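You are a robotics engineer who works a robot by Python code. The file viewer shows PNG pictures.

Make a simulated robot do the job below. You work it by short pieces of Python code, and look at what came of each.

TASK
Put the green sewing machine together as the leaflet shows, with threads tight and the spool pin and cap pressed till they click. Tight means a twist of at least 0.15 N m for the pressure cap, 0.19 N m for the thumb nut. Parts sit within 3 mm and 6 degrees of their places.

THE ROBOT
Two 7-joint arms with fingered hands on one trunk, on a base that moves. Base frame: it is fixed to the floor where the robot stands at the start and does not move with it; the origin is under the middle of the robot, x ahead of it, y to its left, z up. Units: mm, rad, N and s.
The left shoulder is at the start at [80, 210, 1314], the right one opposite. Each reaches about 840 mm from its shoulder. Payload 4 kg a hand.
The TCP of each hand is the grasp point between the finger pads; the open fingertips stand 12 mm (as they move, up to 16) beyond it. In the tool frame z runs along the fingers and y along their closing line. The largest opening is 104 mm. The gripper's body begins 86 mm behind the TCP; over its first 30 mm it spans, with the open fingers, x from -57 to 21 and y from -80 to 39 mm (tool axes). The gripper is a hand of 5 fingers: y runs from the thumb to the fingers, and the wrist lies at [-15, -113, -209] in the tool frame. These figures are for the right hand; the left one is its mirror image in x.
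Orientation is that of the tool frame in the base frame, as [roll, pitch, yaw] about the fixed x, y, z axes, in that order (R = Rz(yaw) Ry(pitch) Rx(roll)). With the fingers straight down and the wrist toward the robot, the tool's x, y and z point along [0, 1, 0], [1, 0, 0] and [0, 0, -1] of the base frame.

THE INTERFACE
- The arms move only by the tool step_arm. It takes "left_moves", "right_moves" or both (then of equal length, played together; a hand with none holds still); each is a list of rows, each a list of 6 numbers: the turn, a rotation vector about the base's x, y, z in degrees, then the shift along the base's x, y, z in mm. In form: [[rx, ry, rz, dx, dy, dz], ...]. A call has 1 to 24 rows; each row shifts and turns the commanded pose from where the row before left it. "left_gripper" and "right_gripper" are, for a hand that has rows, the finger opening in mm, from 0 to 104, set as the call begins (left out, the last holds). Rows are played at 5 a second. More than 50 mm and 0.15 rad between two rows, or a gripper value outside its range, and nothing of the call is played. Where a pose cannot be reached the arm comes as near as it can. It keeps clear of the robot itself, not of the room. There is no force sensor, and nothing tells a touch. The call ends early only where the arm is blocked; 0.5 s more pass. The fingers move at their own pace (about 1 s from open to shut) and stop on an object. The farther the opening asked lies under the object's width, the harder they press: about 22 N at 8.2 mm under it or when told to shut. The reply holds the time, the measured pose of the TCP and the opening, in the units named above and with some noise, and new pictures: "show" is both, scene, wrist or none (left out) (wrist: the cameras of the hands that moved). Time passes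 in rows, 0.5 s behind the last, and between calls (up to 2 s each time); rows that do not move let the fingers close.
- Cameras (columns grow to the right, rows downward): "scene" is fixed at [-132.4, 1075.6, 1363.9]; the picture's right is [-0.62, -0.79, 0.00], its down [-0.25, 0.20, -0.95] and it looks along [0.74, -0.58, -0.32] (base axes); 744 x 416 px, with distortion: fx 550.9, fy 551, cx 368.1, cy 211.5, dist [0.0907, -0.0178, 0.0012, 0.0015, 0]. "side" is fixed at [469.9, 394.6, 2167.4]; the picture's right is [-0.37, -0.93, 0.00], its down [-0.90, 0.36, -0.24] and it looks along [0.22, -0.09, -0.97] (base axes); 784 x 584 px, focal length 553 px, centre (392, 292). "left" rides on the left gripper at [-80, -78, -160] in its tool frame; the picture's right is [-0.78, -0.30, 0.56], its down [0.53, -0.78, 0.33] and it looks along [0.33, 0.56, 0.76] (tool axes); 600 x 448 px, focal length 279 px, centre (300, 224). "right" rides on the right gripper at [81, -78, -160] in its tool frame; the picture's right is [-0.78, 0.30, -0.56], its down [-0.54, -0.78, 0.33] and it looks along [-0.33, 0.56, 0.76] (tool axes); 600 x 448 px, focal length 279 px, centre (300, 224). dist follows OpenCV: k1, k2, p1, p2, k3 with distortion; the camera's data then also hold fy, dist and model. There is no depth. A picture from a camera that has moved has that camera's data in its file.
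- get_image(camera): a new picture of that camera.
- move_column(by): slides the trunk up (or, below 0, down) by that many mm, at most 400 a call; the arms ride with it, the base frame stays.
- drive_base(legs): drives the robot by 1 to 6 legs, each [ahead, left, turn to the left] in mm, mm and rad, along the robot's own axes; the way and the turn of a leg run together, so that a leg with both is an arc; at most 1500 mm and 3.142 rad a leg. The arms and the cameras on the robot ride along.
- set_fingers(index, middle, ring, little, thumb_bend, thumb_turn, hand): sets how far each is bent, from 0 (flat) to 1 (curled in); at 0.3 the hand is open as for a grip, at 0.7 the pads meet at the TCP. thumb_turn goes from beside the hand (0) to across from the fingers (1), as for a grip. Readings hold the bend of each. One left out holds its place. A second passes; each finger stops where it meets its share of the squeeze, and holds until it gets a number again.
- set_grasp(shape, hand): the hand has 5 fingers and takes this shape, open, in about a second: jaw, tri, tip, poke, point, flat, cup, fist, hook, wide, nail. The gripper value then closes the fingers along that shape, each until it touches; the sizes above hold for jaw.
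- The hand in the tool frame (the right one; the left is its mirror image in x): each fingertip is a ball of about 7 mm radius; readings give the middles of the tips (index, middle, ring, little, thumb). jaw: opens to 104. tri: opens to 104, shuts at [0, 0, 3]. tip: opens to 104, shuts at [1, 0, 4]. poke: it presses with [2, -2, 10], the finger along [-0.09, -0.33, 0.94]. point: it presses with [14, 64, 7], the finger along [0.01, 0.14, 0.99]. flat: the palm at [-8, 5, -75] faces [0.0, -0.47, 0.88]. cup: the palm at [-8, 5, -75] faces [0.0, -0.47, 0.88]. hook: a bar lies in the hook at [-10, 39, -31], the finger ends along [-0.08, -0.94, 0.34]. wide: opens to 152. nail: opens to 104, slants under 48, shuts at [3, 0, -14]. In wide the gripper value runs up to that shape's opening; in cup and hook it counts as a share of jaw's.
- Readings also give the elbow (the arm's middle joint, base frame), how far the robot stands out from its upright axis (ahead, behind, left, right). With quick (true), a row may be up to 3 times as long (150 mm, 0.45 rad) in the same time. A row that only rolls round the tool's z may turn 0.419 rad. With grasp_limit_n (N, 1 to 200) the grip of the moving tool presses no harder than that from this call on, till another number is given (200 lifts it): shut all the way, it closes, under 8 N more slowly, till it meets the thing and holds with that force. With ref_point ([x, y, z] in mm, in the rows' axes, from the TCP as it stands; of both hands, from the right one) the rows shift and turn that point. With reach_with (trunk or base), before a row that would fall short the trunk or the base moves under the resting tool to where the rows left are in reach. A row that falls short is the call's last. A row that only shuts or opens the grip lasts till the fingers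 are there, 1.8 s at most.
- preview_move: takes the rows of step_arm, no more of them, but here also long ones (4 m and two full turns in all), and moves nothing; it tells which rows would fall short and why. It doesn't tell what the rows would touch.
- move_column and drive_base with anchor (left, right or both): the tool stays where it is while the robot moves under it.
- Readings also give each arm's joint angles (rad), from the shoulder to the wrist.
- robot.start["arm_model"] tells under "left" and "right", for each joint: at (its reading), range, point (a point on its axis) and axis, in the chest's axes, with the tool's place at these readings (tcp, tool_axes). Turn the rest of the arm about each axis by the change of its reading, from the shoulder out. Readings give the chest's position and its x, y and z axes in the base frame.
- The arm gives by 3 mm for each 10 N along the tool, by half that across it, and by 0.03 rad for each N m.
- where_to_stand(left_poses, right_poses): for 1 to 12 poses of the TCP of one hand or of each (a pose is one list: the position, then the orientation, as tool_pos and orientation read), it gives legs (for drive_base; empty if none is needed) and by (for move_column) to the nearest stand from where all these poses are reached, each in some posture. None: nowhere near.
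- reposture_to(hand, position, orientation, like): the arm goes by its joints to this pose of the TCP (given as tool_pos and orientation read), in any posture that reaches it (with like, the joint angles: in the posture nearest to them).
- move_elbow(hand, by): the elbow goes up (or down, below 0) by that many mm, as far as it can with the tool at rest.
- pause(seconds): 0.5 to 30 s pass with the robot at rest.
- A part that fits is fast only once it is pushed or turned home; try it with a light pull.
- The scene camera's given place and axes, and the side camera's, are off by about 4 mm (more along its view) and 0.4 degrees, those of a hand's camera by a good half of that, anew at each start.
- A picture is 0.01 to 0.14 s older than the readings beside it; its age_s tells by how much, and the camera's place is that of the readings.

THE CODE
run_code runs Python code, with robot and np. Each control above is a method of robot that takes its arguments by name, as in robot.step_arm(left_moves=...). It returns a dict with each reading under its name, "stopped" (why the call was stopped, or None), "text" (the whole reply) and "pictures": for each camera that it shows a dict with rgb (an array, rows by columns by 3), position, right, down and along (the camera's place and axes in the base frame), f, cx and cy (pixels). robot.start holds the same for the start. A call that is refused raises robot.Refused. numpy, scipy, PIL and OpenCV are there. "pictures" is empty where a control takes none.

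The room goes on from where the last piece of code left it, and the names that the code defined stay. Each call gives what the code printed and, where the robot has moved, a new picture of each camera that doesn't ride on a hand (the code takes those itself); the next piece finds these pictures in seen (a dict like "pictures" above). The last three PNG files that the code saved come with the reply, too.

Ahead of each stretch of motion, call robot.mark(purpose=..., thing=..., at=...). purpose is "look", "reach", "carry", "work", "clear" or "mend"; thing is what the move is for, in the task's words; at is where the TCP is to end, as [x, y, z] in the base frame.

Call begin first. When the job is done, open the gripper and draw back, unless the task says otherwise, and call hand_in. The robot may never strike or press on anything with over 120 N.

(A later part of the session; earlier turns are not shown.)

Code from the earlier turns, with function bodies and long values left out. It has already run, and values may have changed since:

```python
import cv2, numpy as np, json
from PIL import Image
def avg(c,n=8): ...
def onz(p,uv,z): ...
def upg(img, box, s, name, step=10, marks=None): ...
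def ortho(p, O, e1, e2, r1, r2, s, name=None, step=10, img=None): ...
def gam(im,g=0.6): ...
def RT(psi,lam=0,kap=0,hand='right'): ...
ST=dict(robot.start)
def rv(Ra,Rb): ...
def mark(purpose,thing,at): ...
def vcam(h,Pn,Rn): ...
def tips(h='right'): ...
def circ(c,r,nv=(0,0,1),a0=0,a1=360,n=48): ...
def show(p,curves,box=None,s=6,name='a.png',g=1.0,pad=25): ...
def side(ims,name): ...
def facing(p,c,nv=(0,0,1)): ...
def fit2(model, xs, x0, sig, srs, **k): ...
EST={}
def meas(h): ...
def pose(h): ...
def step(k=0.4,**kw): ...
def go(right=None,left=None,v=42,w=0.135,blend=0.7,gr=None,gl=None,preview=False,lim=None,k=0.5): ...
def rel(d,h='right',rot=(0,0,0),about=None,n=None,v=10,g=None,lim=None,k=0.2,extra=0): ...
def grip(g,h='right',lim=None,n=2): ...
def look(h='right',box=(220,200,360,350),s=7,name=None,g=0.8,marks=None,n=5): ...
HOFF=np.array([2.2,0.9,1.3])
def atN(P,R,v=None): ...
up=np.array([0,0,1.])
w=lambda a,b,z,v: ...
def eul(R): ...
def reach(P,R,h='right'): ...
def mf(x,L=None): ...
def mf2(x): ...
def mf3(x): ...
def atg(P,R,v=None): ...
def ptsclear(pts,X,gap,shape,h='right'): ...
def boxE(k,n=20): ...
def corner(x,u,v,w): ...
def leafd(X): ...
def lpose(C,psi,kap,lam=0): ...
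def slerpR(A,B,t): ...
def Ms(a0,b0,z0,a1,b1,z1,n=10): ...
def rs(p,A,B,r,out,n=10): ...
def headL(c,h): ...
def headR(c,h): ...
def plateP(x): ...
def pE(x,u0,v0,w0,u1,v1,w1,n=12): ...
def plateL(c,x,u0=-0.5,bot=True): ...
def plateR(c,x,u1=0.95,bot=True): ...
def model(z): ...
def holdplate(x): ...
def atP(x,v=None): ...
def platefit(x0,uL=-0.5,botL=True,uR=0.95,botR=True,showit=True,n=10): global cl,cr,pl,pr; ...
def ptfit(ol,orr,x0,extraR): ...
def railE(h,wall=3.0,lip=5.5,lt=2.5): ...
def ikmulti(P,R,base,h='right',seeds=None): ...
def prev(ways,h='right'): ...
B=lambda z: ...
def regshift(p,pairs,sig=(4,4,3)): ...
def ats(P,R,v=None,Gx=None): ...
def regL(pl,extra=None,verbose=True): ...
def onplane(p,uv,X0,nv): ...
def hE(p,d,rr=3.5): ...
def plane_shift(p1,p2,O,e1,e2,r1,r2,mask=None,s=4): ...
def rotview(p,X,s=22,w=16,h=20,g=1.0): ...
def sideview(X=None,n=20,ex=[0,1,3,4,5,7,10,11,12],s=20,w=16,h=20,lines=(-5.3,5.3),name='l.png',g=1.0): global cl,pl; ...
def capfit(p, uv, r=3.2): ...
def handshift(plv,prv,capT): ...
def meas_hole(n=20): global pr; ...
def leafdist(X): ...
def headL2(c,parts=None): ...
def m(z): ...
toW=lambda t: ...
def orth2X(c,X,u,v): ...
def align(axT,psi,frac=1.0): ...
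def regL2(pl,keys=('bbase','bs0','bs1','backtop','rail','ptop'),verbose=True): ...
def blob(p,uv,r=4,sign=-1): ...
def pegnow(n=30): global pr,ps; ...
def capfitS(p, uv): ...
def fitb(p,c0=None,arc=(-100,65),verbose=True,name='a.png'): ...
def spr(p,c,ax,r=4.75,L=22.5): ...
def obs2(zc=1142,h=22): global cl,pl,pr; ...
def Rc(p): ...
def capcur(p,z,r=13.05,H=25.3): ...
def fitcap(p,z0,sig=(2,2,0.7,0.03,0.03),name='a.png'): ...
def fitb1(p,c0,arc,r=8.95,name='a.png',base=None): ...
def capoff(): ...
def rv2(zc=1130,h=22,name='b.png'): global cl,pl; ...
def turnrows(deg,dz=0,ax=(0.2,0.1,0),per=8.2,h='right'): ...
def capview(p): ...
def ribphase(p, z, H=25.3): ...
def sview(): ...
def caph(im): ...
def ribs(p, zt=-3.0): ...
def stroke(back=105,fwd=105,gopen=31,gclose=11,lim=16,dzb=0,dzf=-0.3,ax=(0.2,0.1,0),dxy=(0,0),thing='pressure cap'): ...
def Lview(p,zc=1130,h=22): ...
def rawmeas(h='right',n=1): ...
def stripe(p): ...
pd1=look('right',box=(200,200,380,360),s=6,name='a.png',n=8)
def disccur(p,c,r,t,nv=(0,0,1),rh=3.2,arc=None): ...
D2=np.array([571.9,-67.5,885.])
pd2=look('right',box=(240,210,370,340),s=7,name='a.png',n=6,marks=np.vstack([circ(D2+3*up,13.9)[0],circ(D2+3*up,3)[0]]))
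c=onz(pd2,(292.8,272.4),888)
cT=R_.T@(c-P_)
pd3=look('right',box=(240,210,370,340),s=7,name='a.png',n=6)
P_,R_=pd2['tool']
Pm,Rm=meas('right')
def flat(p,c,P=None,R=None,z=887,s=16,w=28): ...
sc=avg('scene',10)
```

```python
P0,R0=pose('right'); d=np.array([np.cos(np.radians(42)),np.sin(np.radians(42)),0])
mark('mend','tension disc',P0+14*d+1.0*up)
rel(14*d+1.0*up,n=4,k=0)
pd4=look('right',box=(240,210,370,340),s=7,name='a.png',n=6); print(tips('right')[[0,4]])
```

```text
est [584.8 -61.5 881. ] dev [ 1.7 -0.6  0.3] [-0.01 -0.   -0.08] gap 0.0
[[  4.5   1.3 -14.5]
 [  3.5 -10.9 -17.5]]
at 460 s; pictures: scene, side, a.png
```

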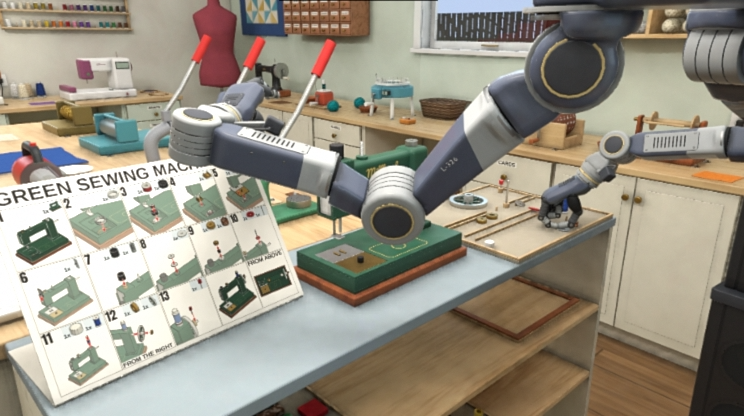

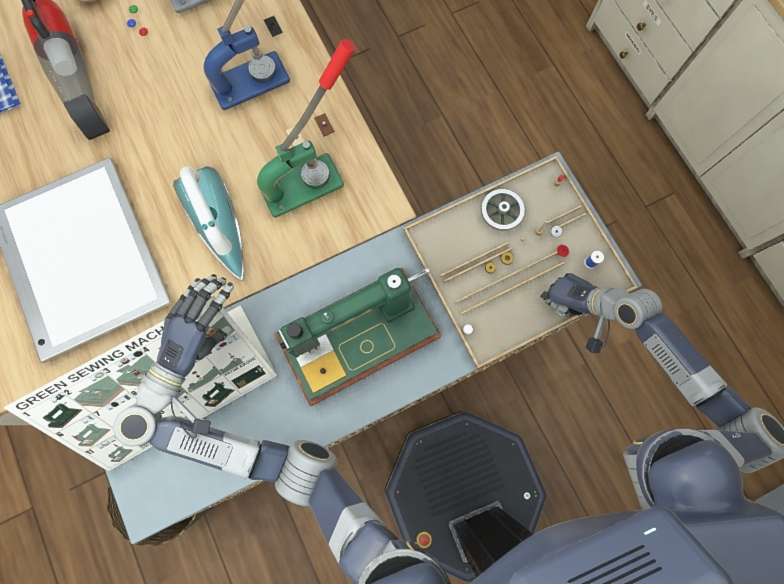

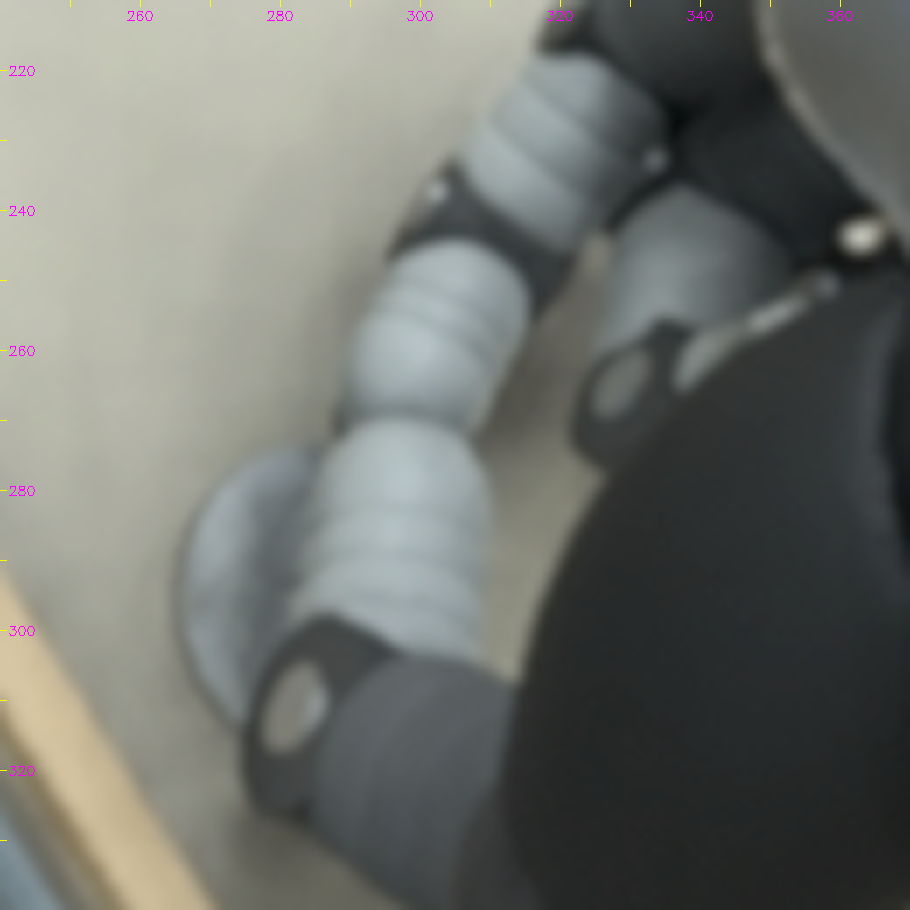

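```python
Pm,Rm=meas('right'); q=dict(pd4); q.update(vcam('right',Pm,Rm))
c0=onz(q,(283.5,295),887.5)
def cur(x):
    c=np.r_[x,887.5]; f=facing(q,c); return [circ(c,13.9,(0,0,1),f-110,f+20,24)]
x=fit2(lambda x:[(q,e) for e in cur(x)],c0[:2],c0[:2],[3,3],(2.5,1.5,1.2)); print(x,fit2.info)
show(q,cur(x),s=12,name='a.png',pad=20)
q1=pd1
Image.fromarray(gam(ortho(pd1,np.array([590,-40,885.]),np.array([0,-1.,0]),np.array([1.,0,0]),(-110,110),(-70,100),5),0.9)).save('b.png')
for uv in [(240,292),(255,315),(270,338)]: print(onz(q,uv,885).round(1))
```

```text
[567.027 -68.424] (18, 0.13)
[544.  -52.2 885. ]
[545.7 -68.2 885. ]
[547.5 -84.3 885. ]
at 460 s; pictures: a.png, b.png
```

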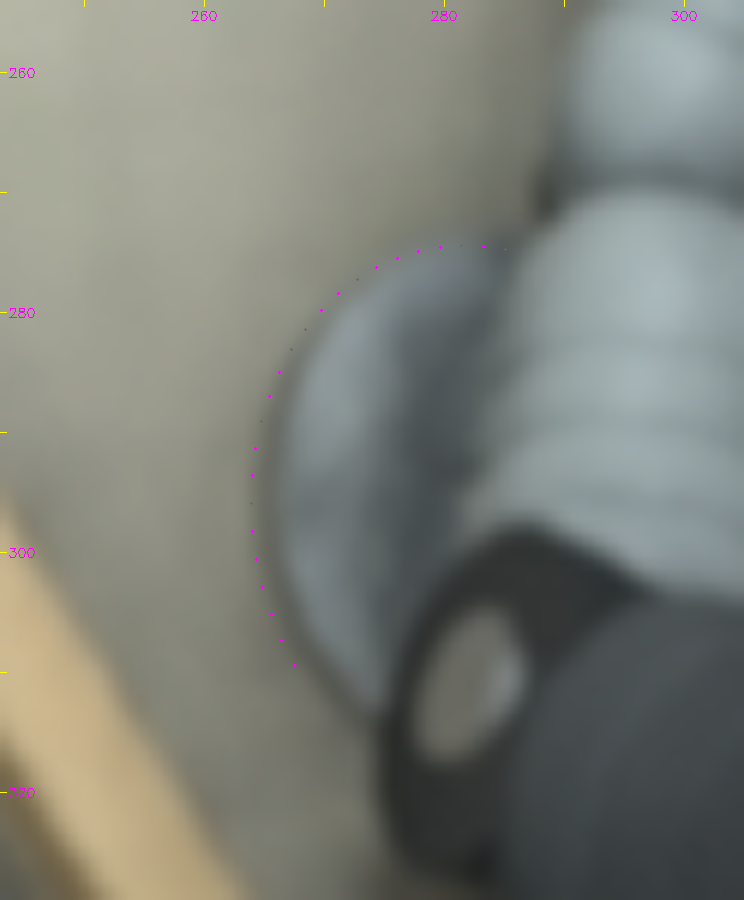

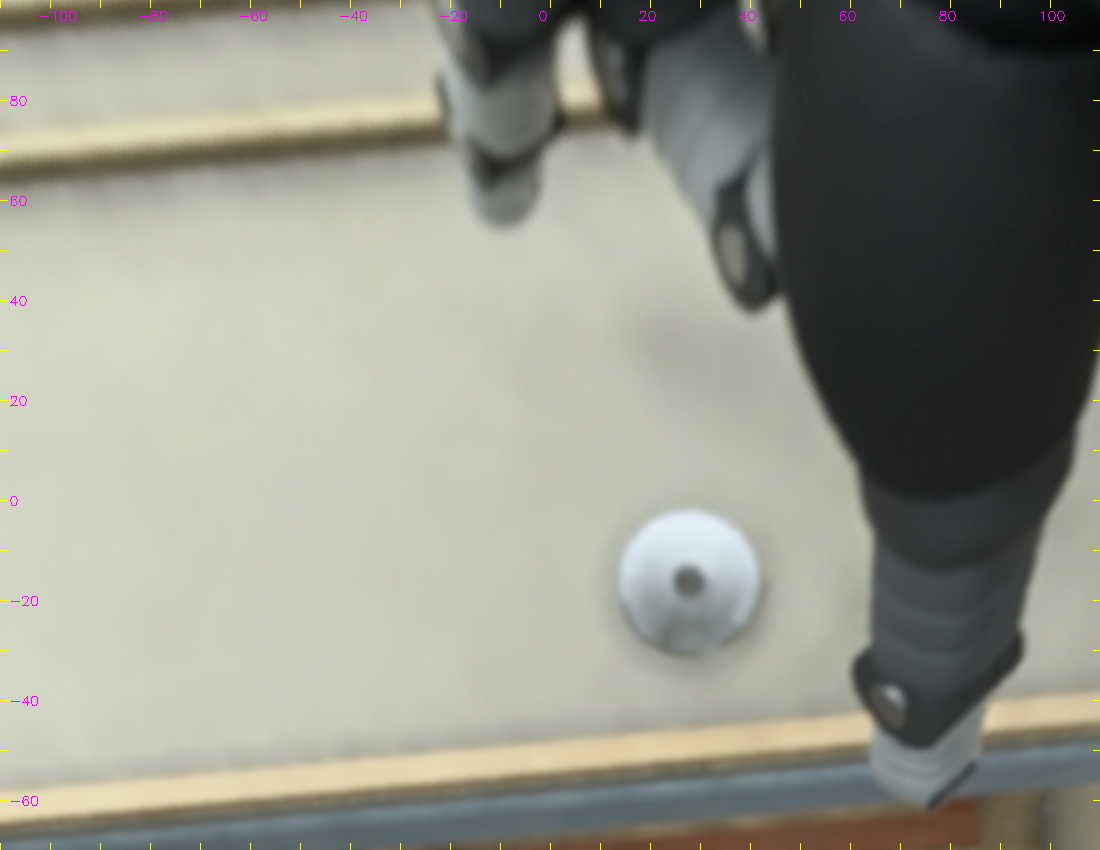

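```python
D2=np.array([568.2,-68.4,885.]); Rw=RT(60); d=Rw[:,1].copy()
EST['right']=(meas('right')[0],EST['right'][1]); P0,R0=pose('right')
Pt=D2+26.5*d-2.3*Rw[:,0]; Pt[2]=907
mark('mend','tension disc',Pt)
go(right=[(P0+14*up,R0,12),(np.r_[(P0[:2]+Pt[:2])/2,918],RT(48),15)])
go(right=[(np.r_[Pt[:2],918],Rw,7),(Pt,Rw,8)],gr=80,lim=200)
pd5=look('right',box=(220,250,360,390),s=7,name='a.png',n=6,marks=np.vstack([circ(D2+2.7*up,13.9)[0],circ(D2+2.7*up,3)[0]])); print(tips('right')[[0,4]])
```

```text
right n 5 at [583.7 -55.6 918. ] err [-1.3 -1.3 -0. ] [-0.21  0.07  0.05] gap 0.0 q [ 1.61  1.02 -1.8   1.67  1.47 -0.95 -0.86] elb [ 227. -214. 1161.]
right n 5 at [582.4 -46.7 906.8] err [-1.  -0.1 -0.2] [ 0.16 -0.    0.21] gap 80.7 q [ 1.54  1.   -1.77  1.57  1.57 -1.04 -1.11] elb [ 246. -215. 1157.]
[[  0.4  46.6   3.9]
 [ -0.7 -48.4   2.5]]
at 463 s; pictures: scene, side, a.png
```

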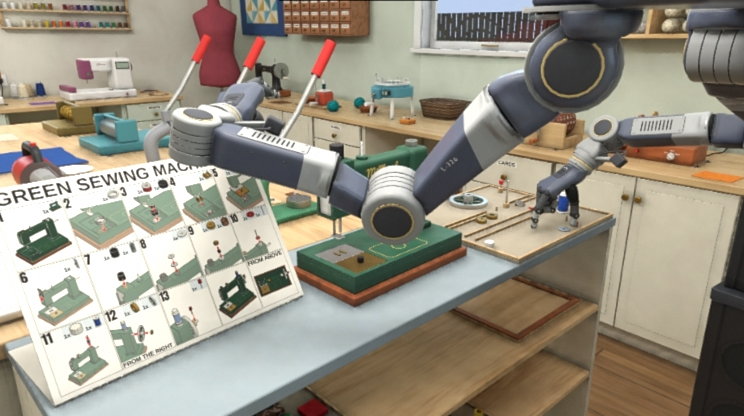

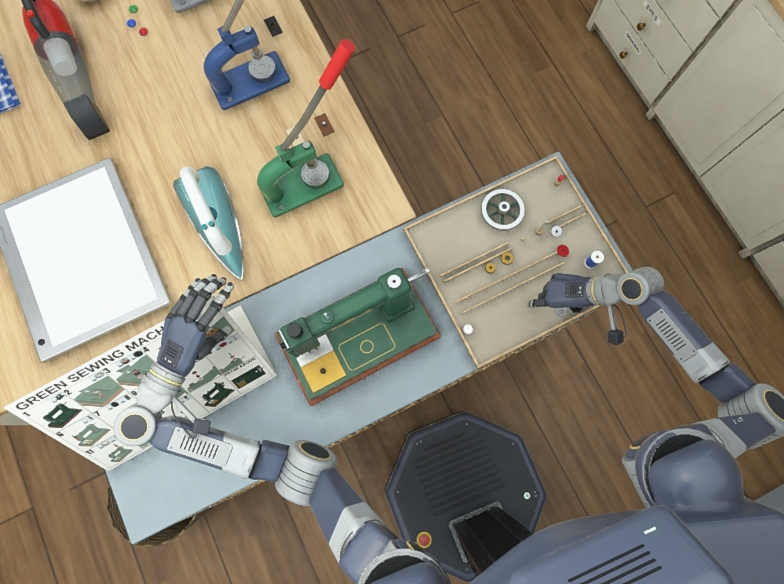

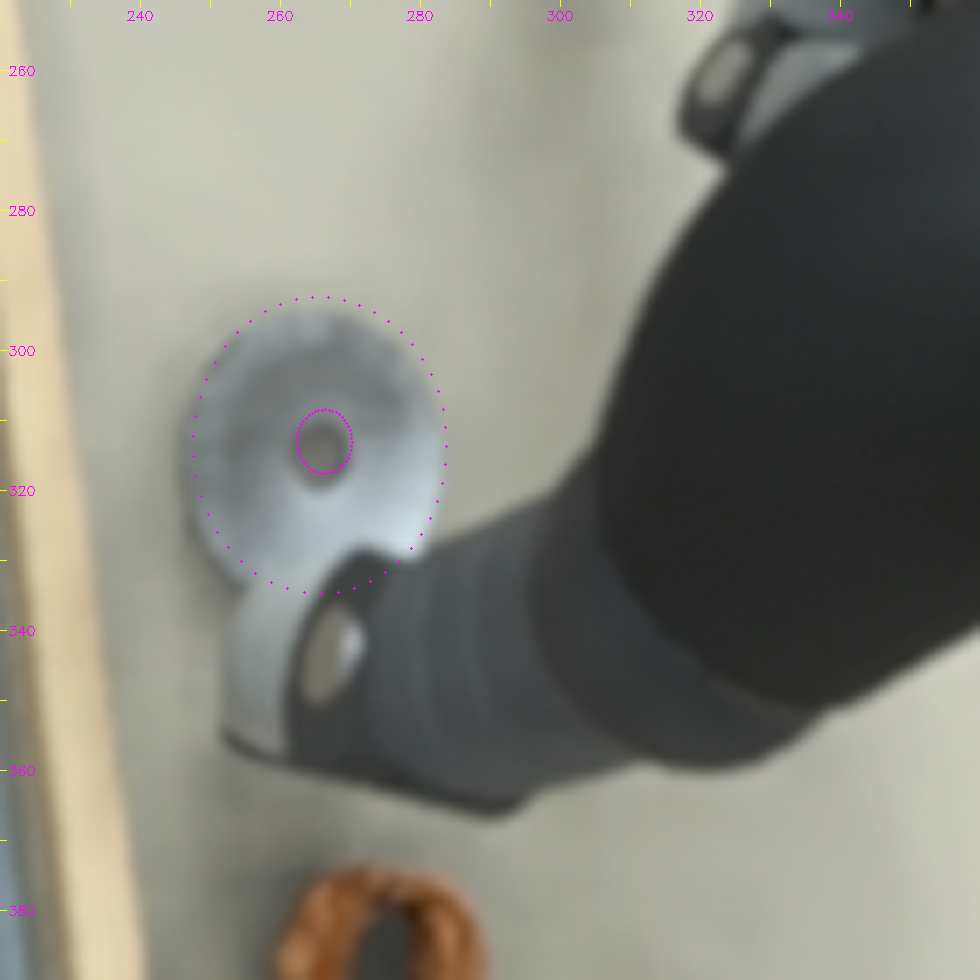

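```python
mark('mend','tension disc',np.r_[(Pt+50*d)[:2],899.5])
rel((0.3,0,-7.5),n=2,k=0)
print(tips('right')[[0,4]])
```

```text
est [583.2 -46.7 899.4] dev [ 0.3 -0.  -0.7] [ 0.12 -0.    0.08] gap 80.8
[[  0.4  46.6   3.9]
 [ -0.7 -48.4   2.5]]
at 463 s; pictures: scene, side
```

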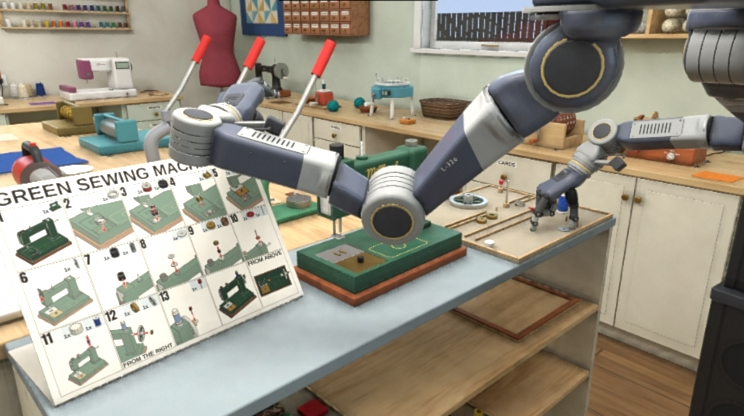

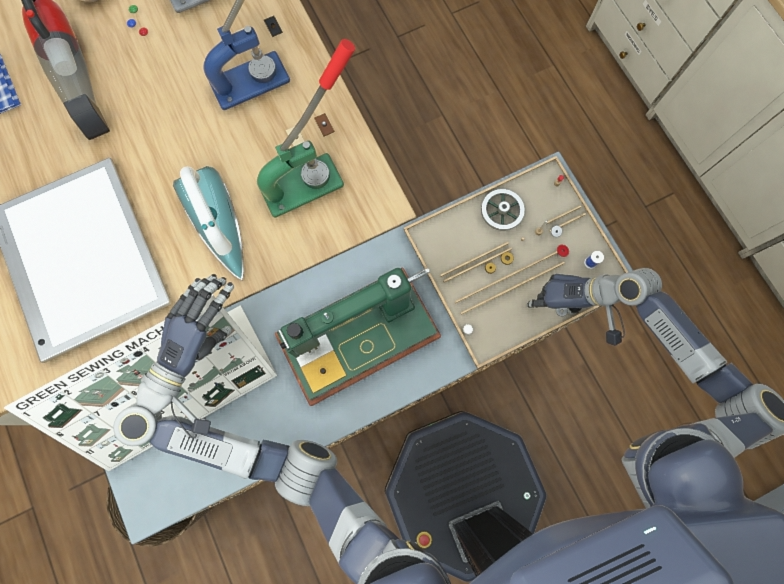

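```python
r=step(k=0,right_moves=[[0,0,0,0,0,-2.5]]+[[0,0,0,*map(float,6.25*d)]]*4); print(step.dev.round(1),tips('right')[[0,4]])
pd6=look('right',box=(220,250,360,390),s=7,name='a.png',n=6)
```

```text
[0.  0.4 1.1] [[  0.4  46.6   3.9]
 [  0.4 -50.2   2.9]]
at 465 s; pictures: scene, side, a.png
```

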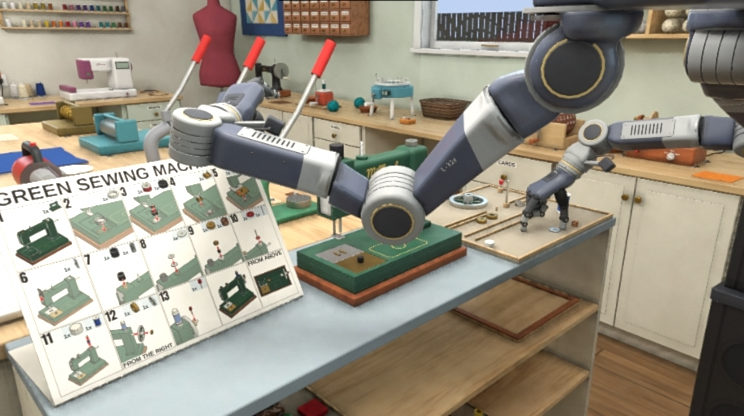

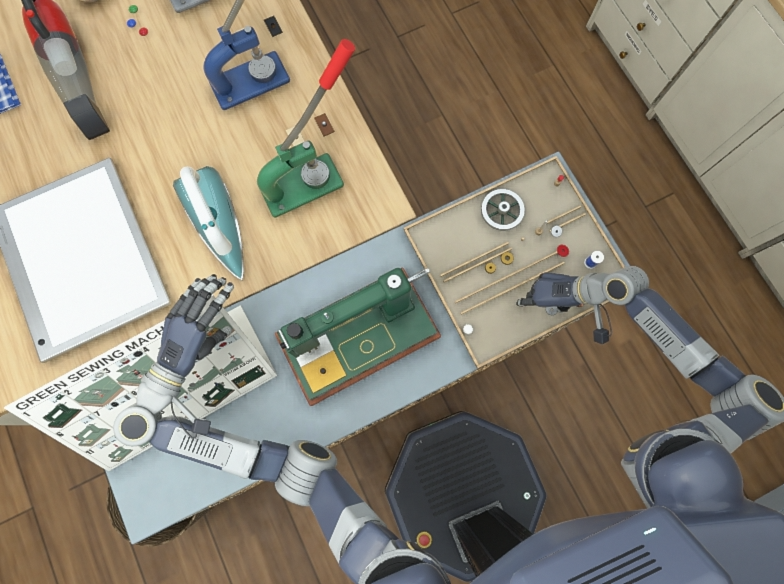

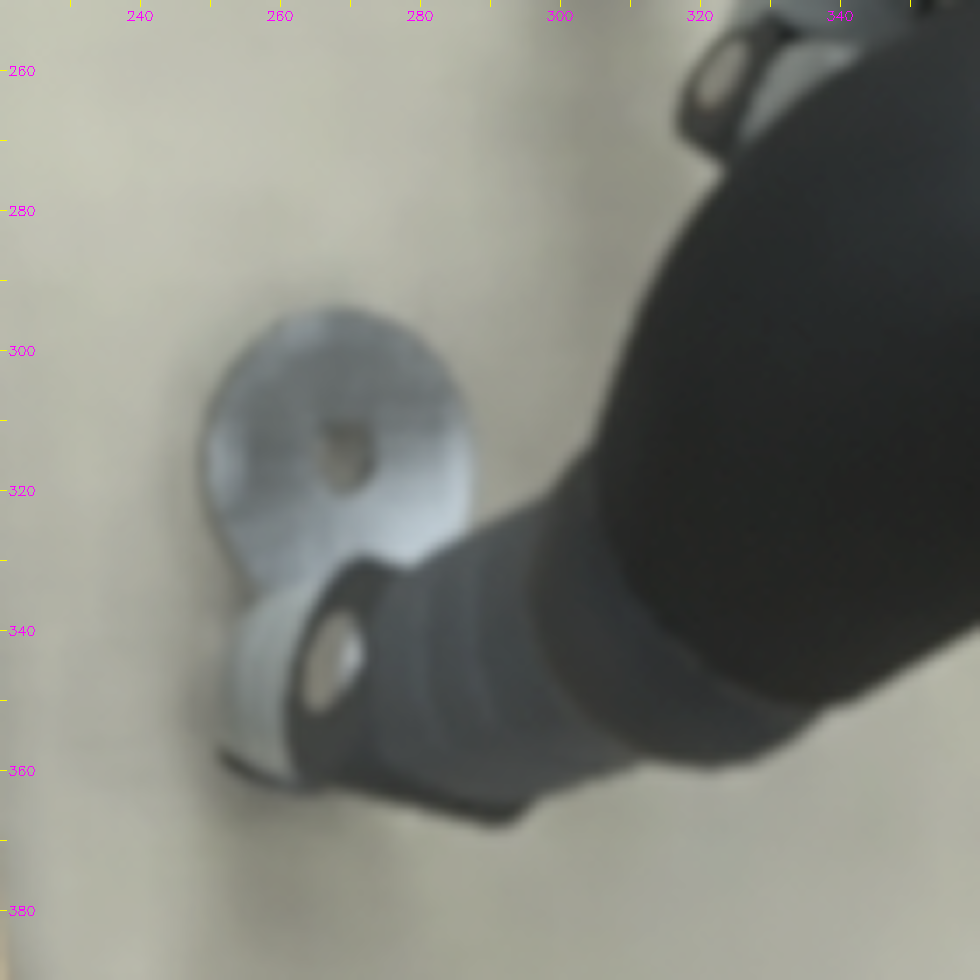

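```python
P_,R_=pd6['tool']; c=onz(pd6,(269.3,315.2),887.7); print(c,R_.T@(c-P_))
e=(27*d+3.0*Rw[:,0])/4
r=step(k=0,right_moves=[[0,0,0,*map(float,e)]]*4+[[0,0,0,*map(float,-2*d+4*up)],[0,0,0,*map(float,-3*d+4*up)]]); print(step.dev.round(1))
EST['right']=(meas('right')[0],EST['right'][1])
pd7=look('right',box=(220,250,360,390),s=7,name='a.png',n=6)
```

```text
[577.74  -48.656 887.7  ] [  3.797 -29.47    9.161]
[-0.   0.3 -1. ]
at 466 s; pictures: scene, side, a.png
```

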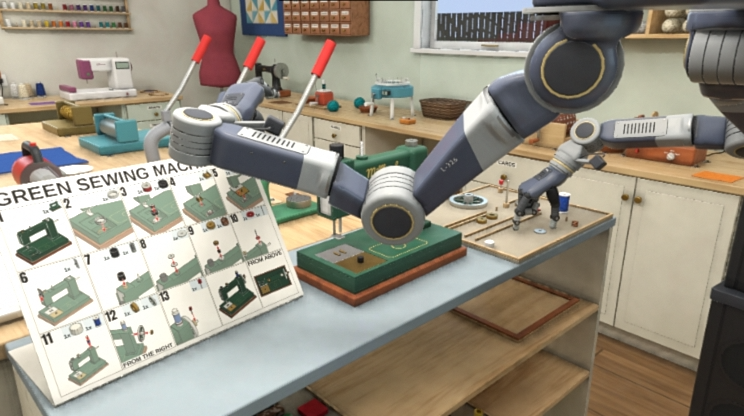

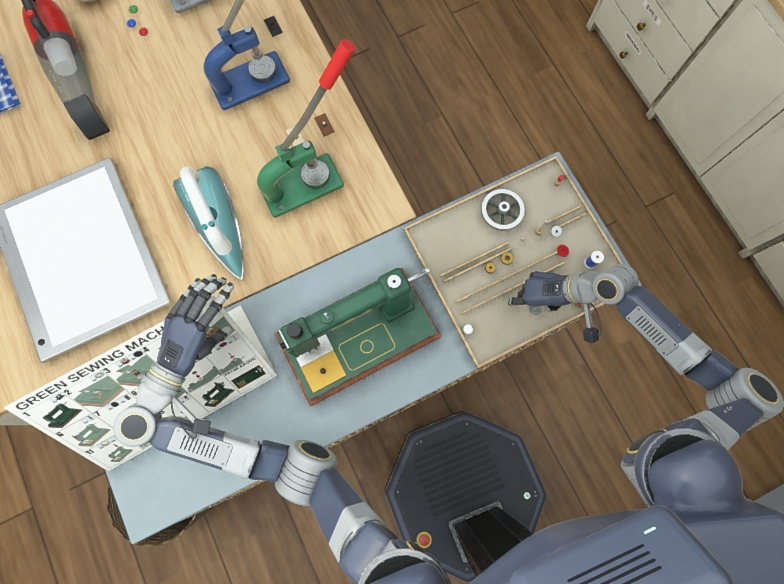

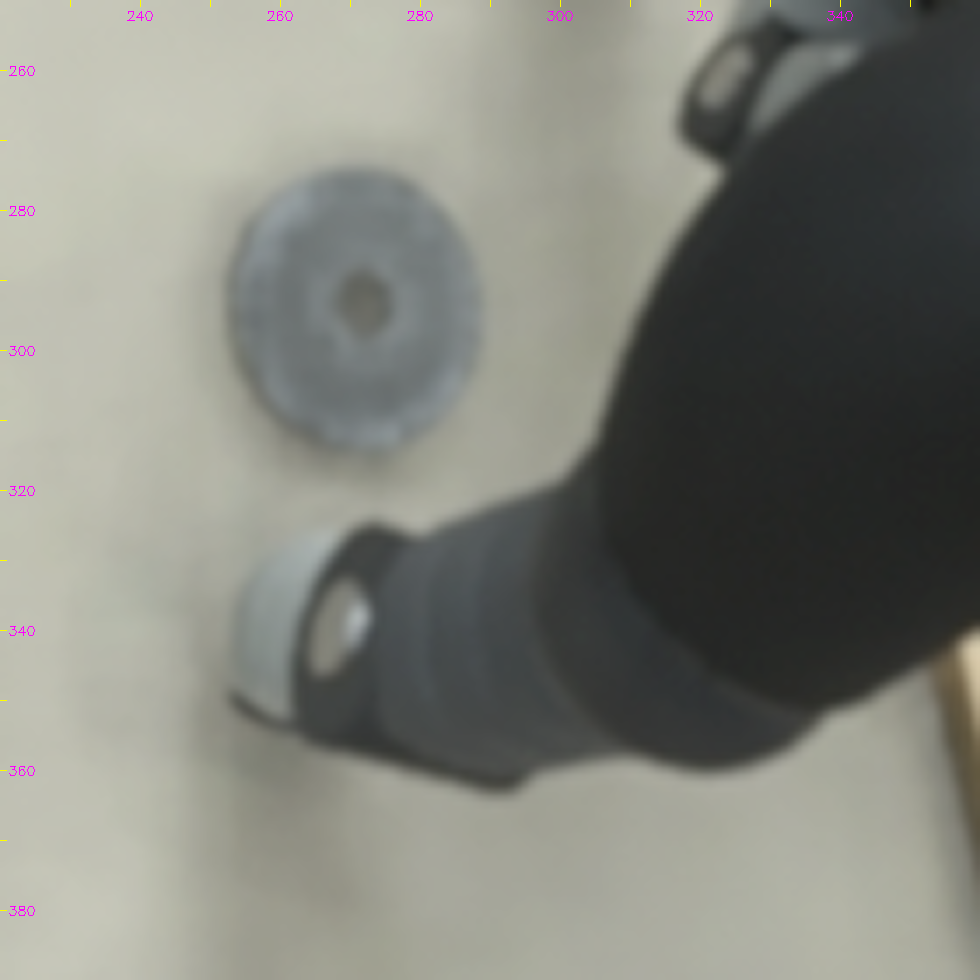

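```python
def fitdisc(p,uv,zt=887.7,t=2.7,r=13.9,name=None):
    c0=onz(p,uv,zt)
    x=fit2(lambda x:[(p,e) for e in disccur(p,np.r_[x,zt],r,t,rh=3.0)],c0[:2],c0[:2],[2,2],(1.8,1.2)); print('disc',x.round(2),fit2.info)
    if name: show(p,disccur(p,np.r_[x,zt],r,t,rh=3.0),s=14,name=name,pad=8)
    return np.r_[x,zt]
c=fitdisc(pd7,(272,293.3)); D2=np.r_[c[:2],885]
GN=np.array([3.6,0.3,-3.0]); Rd=RT(63); t=atN(D2+5*up,Rd); P0,R0=pose('right')
mark('reach','tension disc',t[0])
go(right=[(np.r_[0.3*P0[:2]+0.7*t[0][:2],P0[2]+1],Rd,5),(t[0]+8*up,Rd,8),(t[0],Rd,8)],gr=38)
pd8=look('right',box=(240,210,370,340),s=7,name='a.png',n=6,marks=np.vstack([circ(c,13.9)[0],circ(c,3)[0]])); print(tips('right')[[0,4]])
```

```text
disc [593.53 -13.45] (63, 0.27)
right n 6 at [595.8 -15.4 887. ] err [-0.8 -0.1 -0. ] [ 0.09 -0.   -0.02] gap 38.2 q [ 1.43  0.97 -1.79  1.53  1.55 -0.99 -1.1 ] elb [ 270. -206. 1150.]
[[  1.4  26.  -14.4]
 [  1.4 -27.3 -14.4]]
at 468 s; pictures: scene, side, a.png
```

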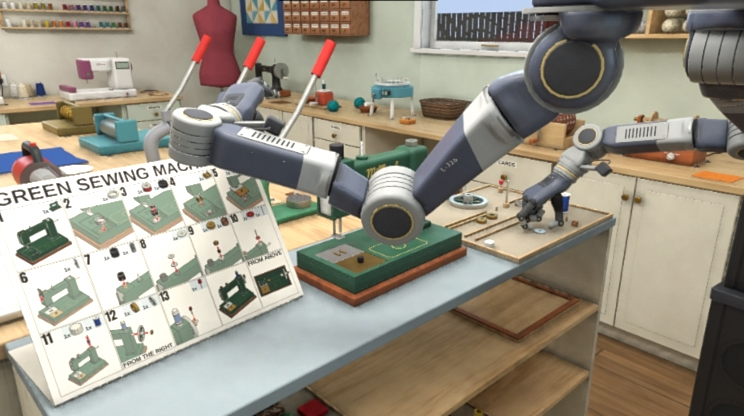

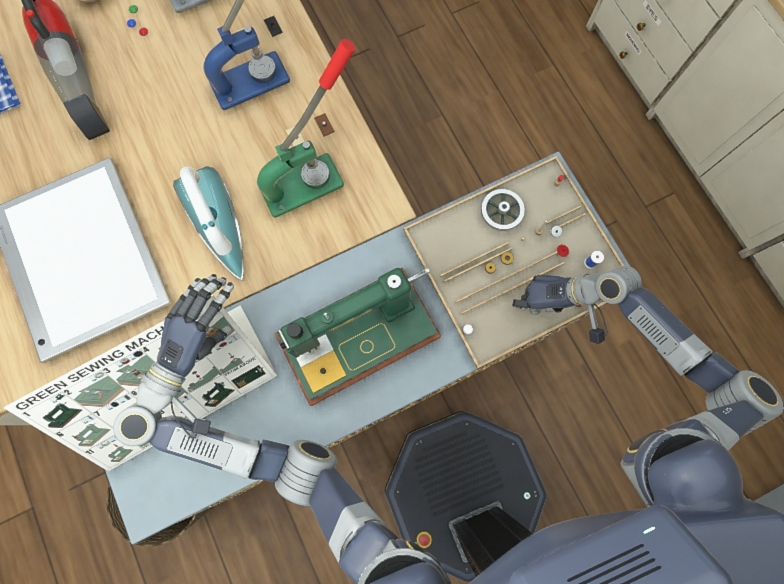

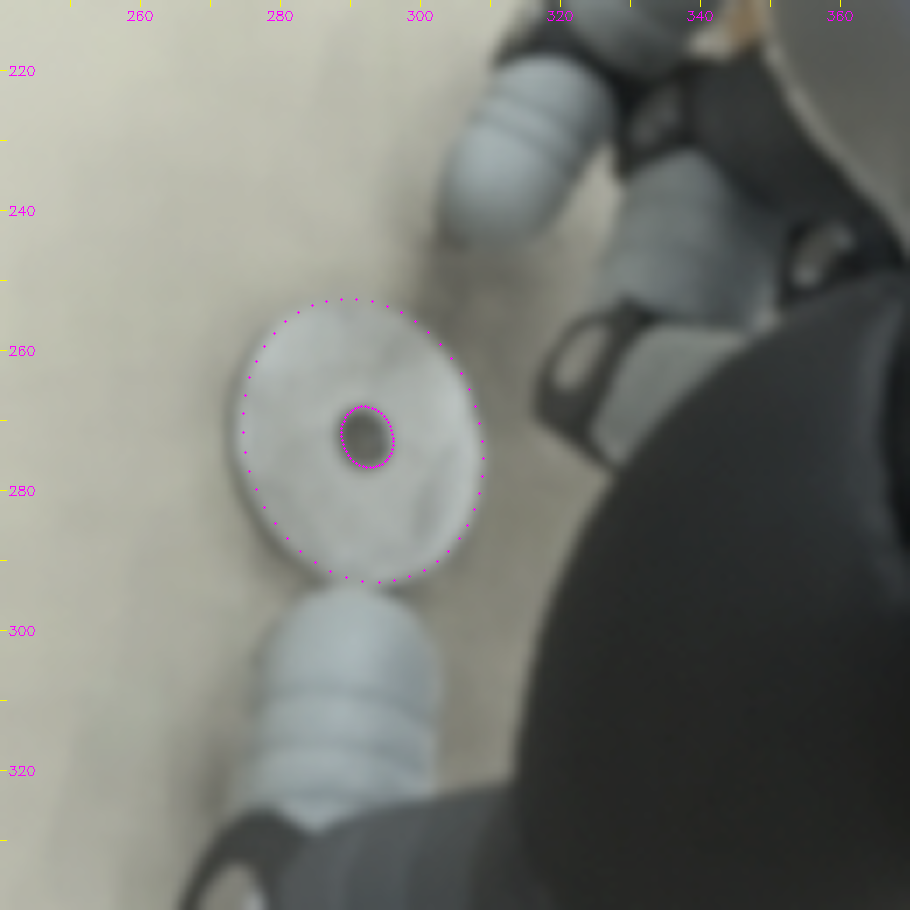

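```python
rel((0.2,0,-9),n=2,k=0); print(tips('right')[[0,4]])
```

```text
est [596.4 -15.4 878. ] dev [0.9 0.8 2.4] [0.24 0.04 0.  ] gap 38.2
[[  1.3  26.  -14. ]
 [  1.4 -27.3 -14.4]]
at 468 s; pictures: scene, side
```

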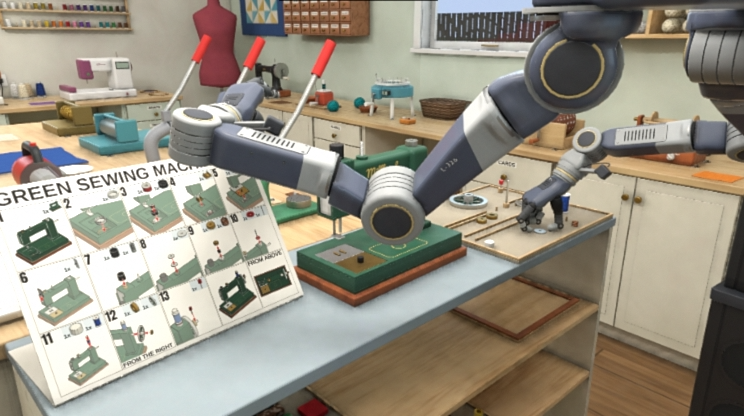

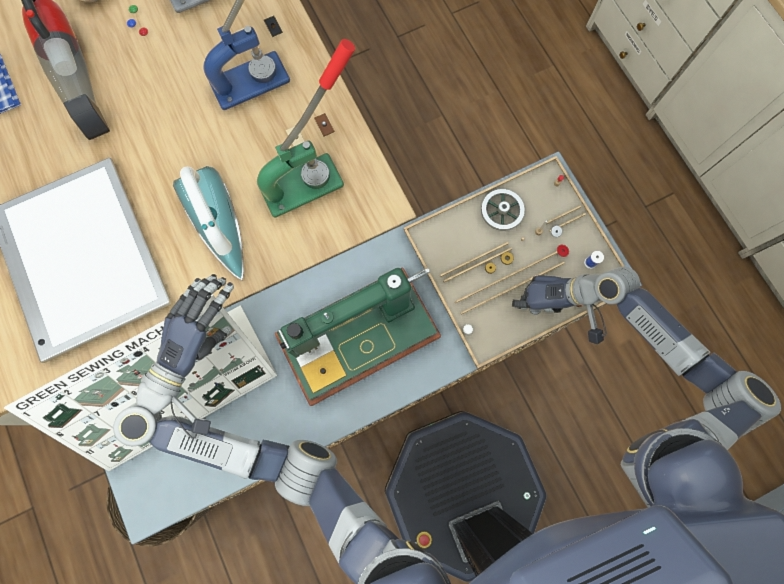

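```python
r=step(k=0,right_moves=[[0,0,0,0,0,-1.2]]+[[0.]*6]*4,right_gripper=4,grasp_limit_n=5); print(r['right_finger_gap'],step.dev.round(1),tips('right')[[0,4]])
pd9=look('right',box=(240,210,370,340),s=7,name='a.png',n=6)
sc=avg('scene',6); upg(sc['rgb'],(500,185,590,245),12,'b.png',step=0);
```

```text
22.9 [0.6 1.7 3. ] [[  2.6  17.2 -13.9]
 [  1.7 -21.4 -14.6]]
at 470 s; pictures: scene, side, a.png, b.png
```

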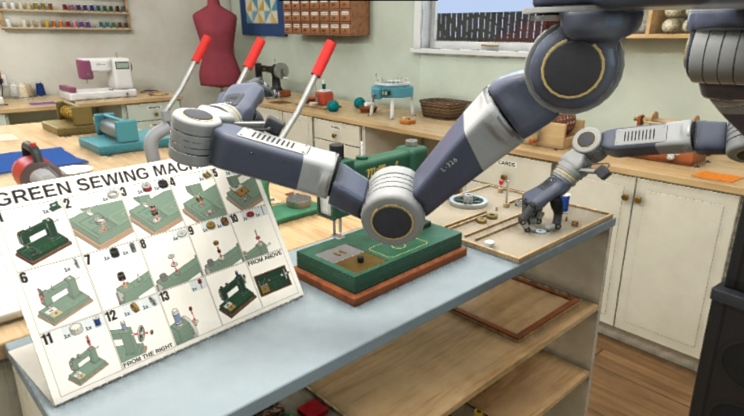

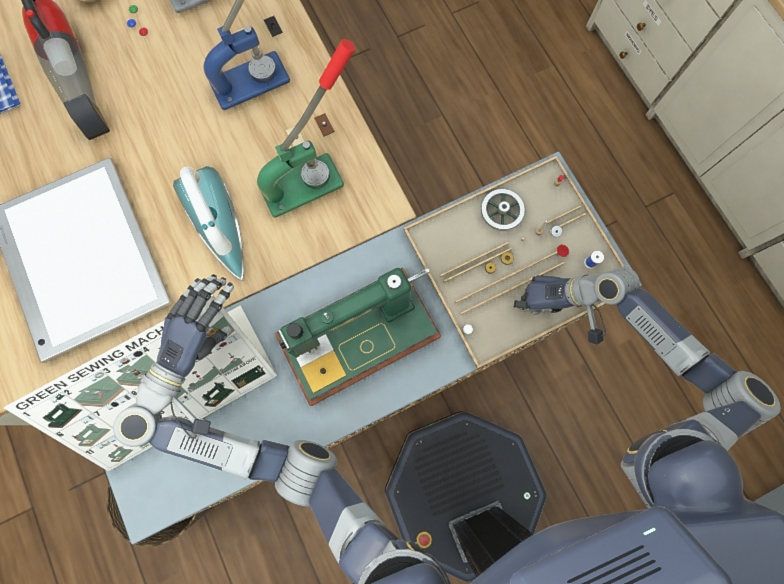

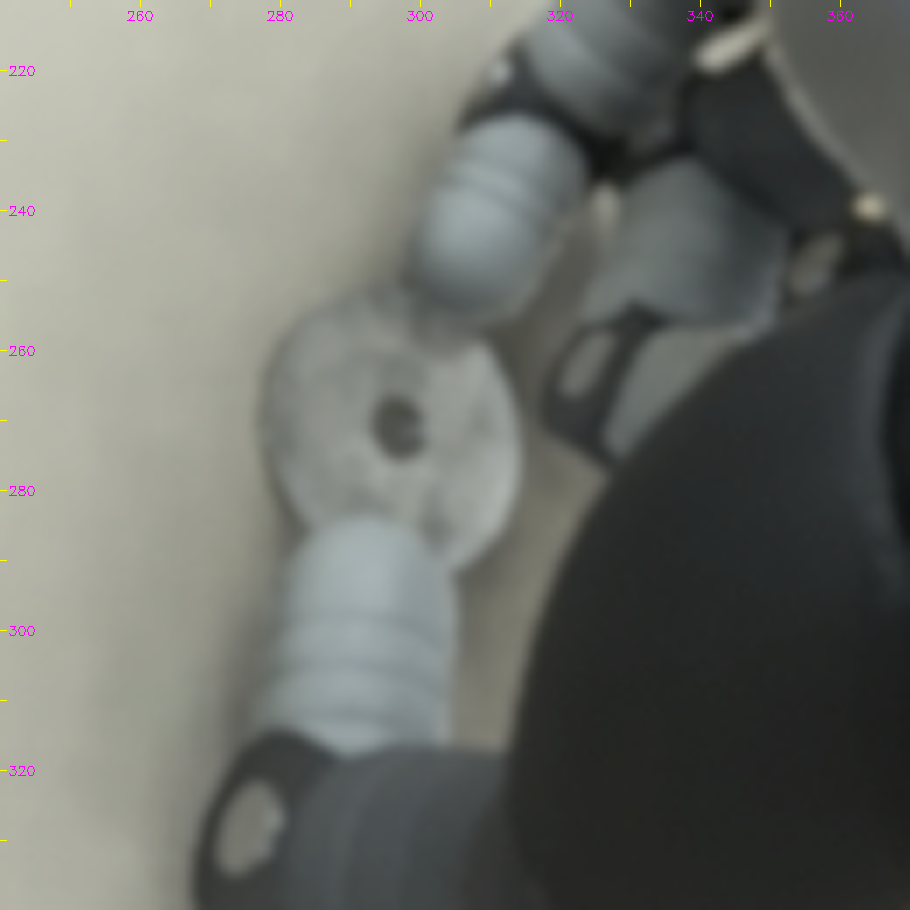

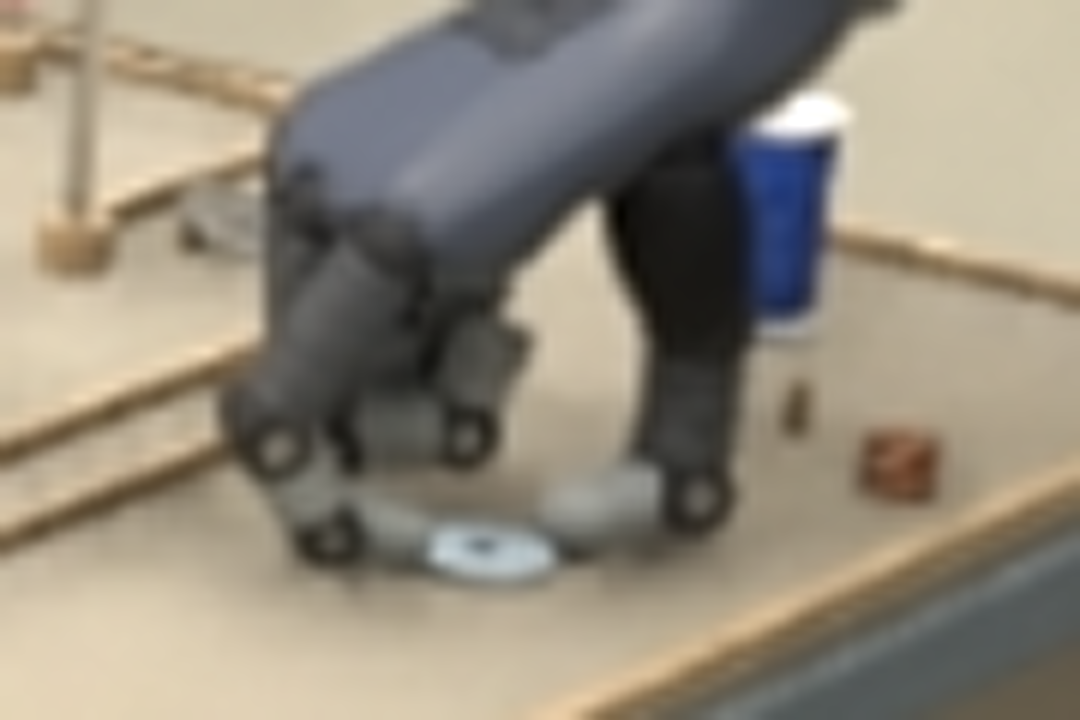

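```python
Pm,Rm=meas('right'); q=dict(pd9); q.update(vcam('right',Pm,Rm)); c=onz(q,(297,271),887.7); print(Rm.T@(c-Pm))
mark('carry','tension disc',pose('right')[0]+14*up)
r=step(k=0.0,right_moves=[[0,0,0,0,0,4.],[0,0,0,0,0,4.],[0,0,0,0,0,6.]]); print(r['right_finger_gap'],step.dev.round(1),tips('right')[[0,4]])
pd10=look('right',box=(240,210,370,340),s=7,name='a.png',n=6)
sc=avg('scene',6); upg(sc['rgb'],(500,185,590,245),12,'b.png',step=0);
```

```text
[ 3.954 -0.475 -7.919]
21.5 [-0.8  1.1  0.5] [[  3.1  17.5 -14.3]
 [  2.2 -20.2 -14.4]]
at 471 s; pictures: scene, side, a.png, b.png
```

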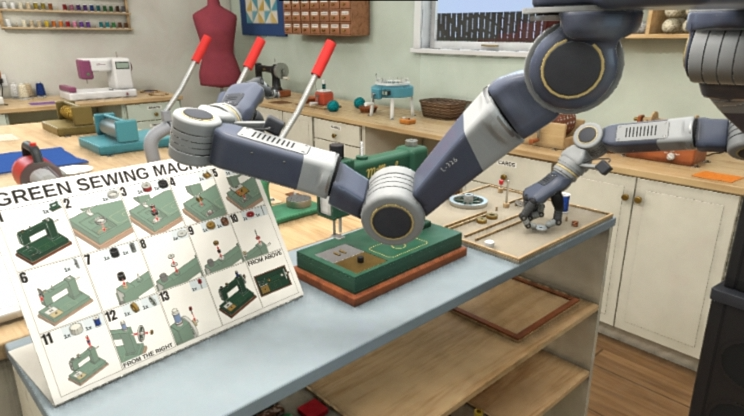

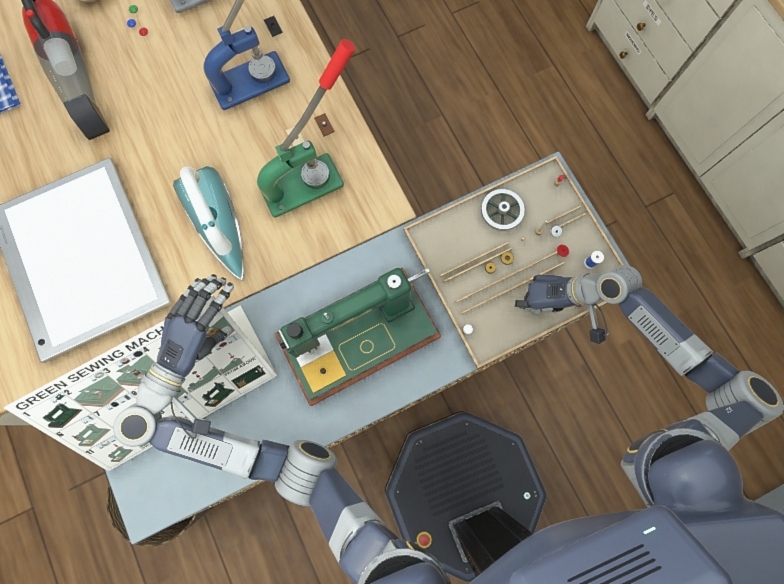

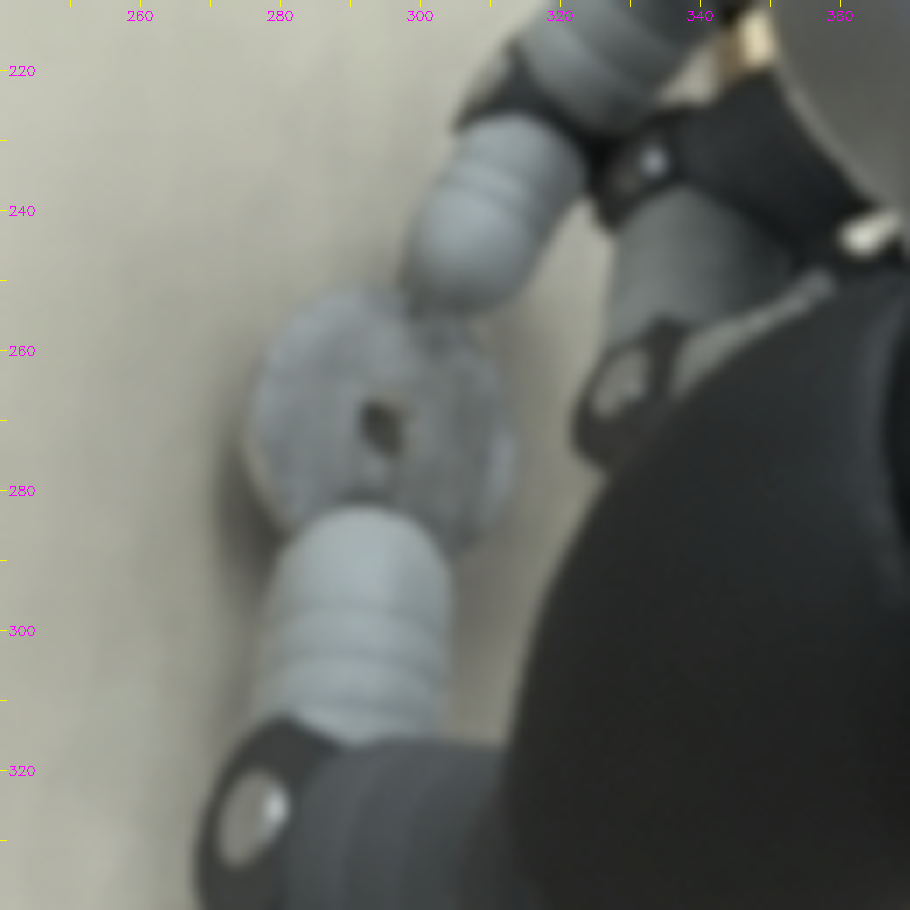

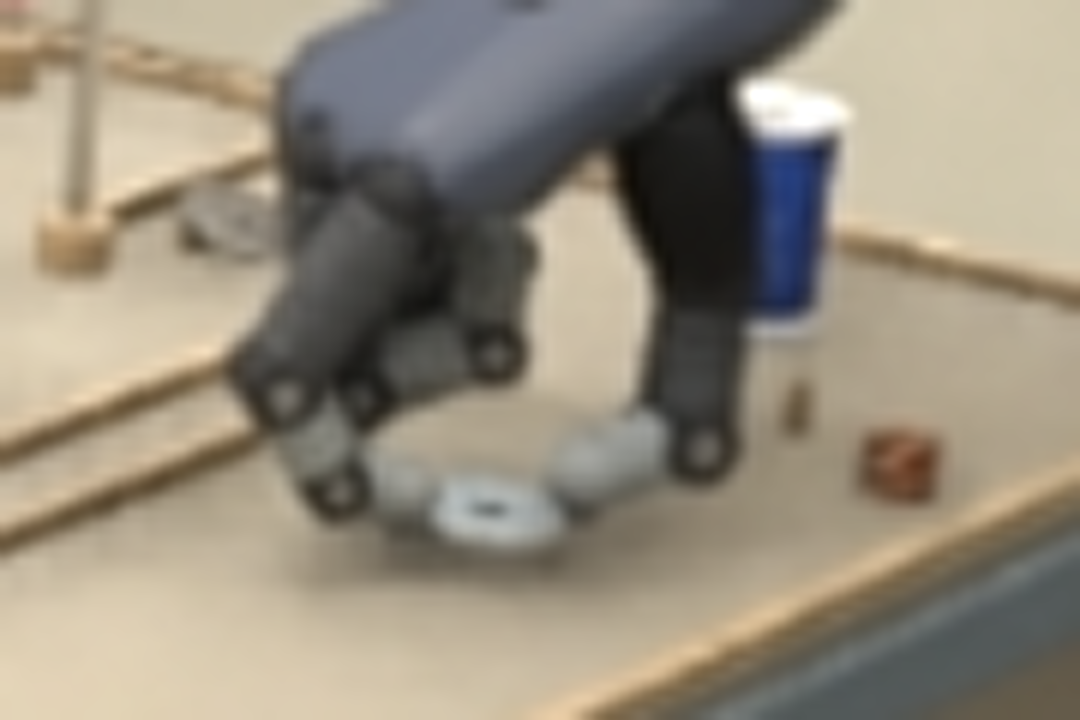

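```python
def dcur(p,z,r=13.9,t=2.6,rh=3.1,hole=True):
    P_,R_=p['tool']; nv=R_@np.array([z[3],z[4],-1.]); nv/=np.linalg.norm(nv); c=P_+R_@z[:3]; f=facing(p,c,nv)
    o=[circ(c,r,nv,f+98,f+180,14),circ(c-t*nv,r,nv,f-85,f+15,16),circ(c,r,nv,f+255,f+272,4)]
    return o
def fitD(p,z0,sig=(2,2,1,.25,.1),name='a.png',**k):
    z=fit2(lambda z:[(p,e) for e in dcur(p,z,**k)],z0,z0,sig,(2,1.5,1.2)); print('disc in tool',z.round(2),'tilt',np.degrees(np.arctan(z[3:])).round(1),fit2.info)
    P_,R_=p['tool']
    if name: show(p,dcur(p,z,**k)+[circ(P_+R_@z[:3],3.1,R_@np.array([z[3],z[4],-1.]),n=16)],s=16,name=name,pad=10,g=0.8)
    return z
zd=fitD(pd10,np.array([4.5,0,-7,0.15,0]))
P_,R_=pd10['tool']; 
show(sc,[circ(P_+R_@(zd[:3]-HOFF),13.9,R_@np.array([zd[3],zd[4],-1.]))],s=24,name='b.png',pad=8)
```

```text
disc in tool [ 3.75 -0.95 -6.69 -0.   -0.16] tilt [-0.1 -9.3] (19, 0.2)
at 471 s; pictures: a.png, b.png
```

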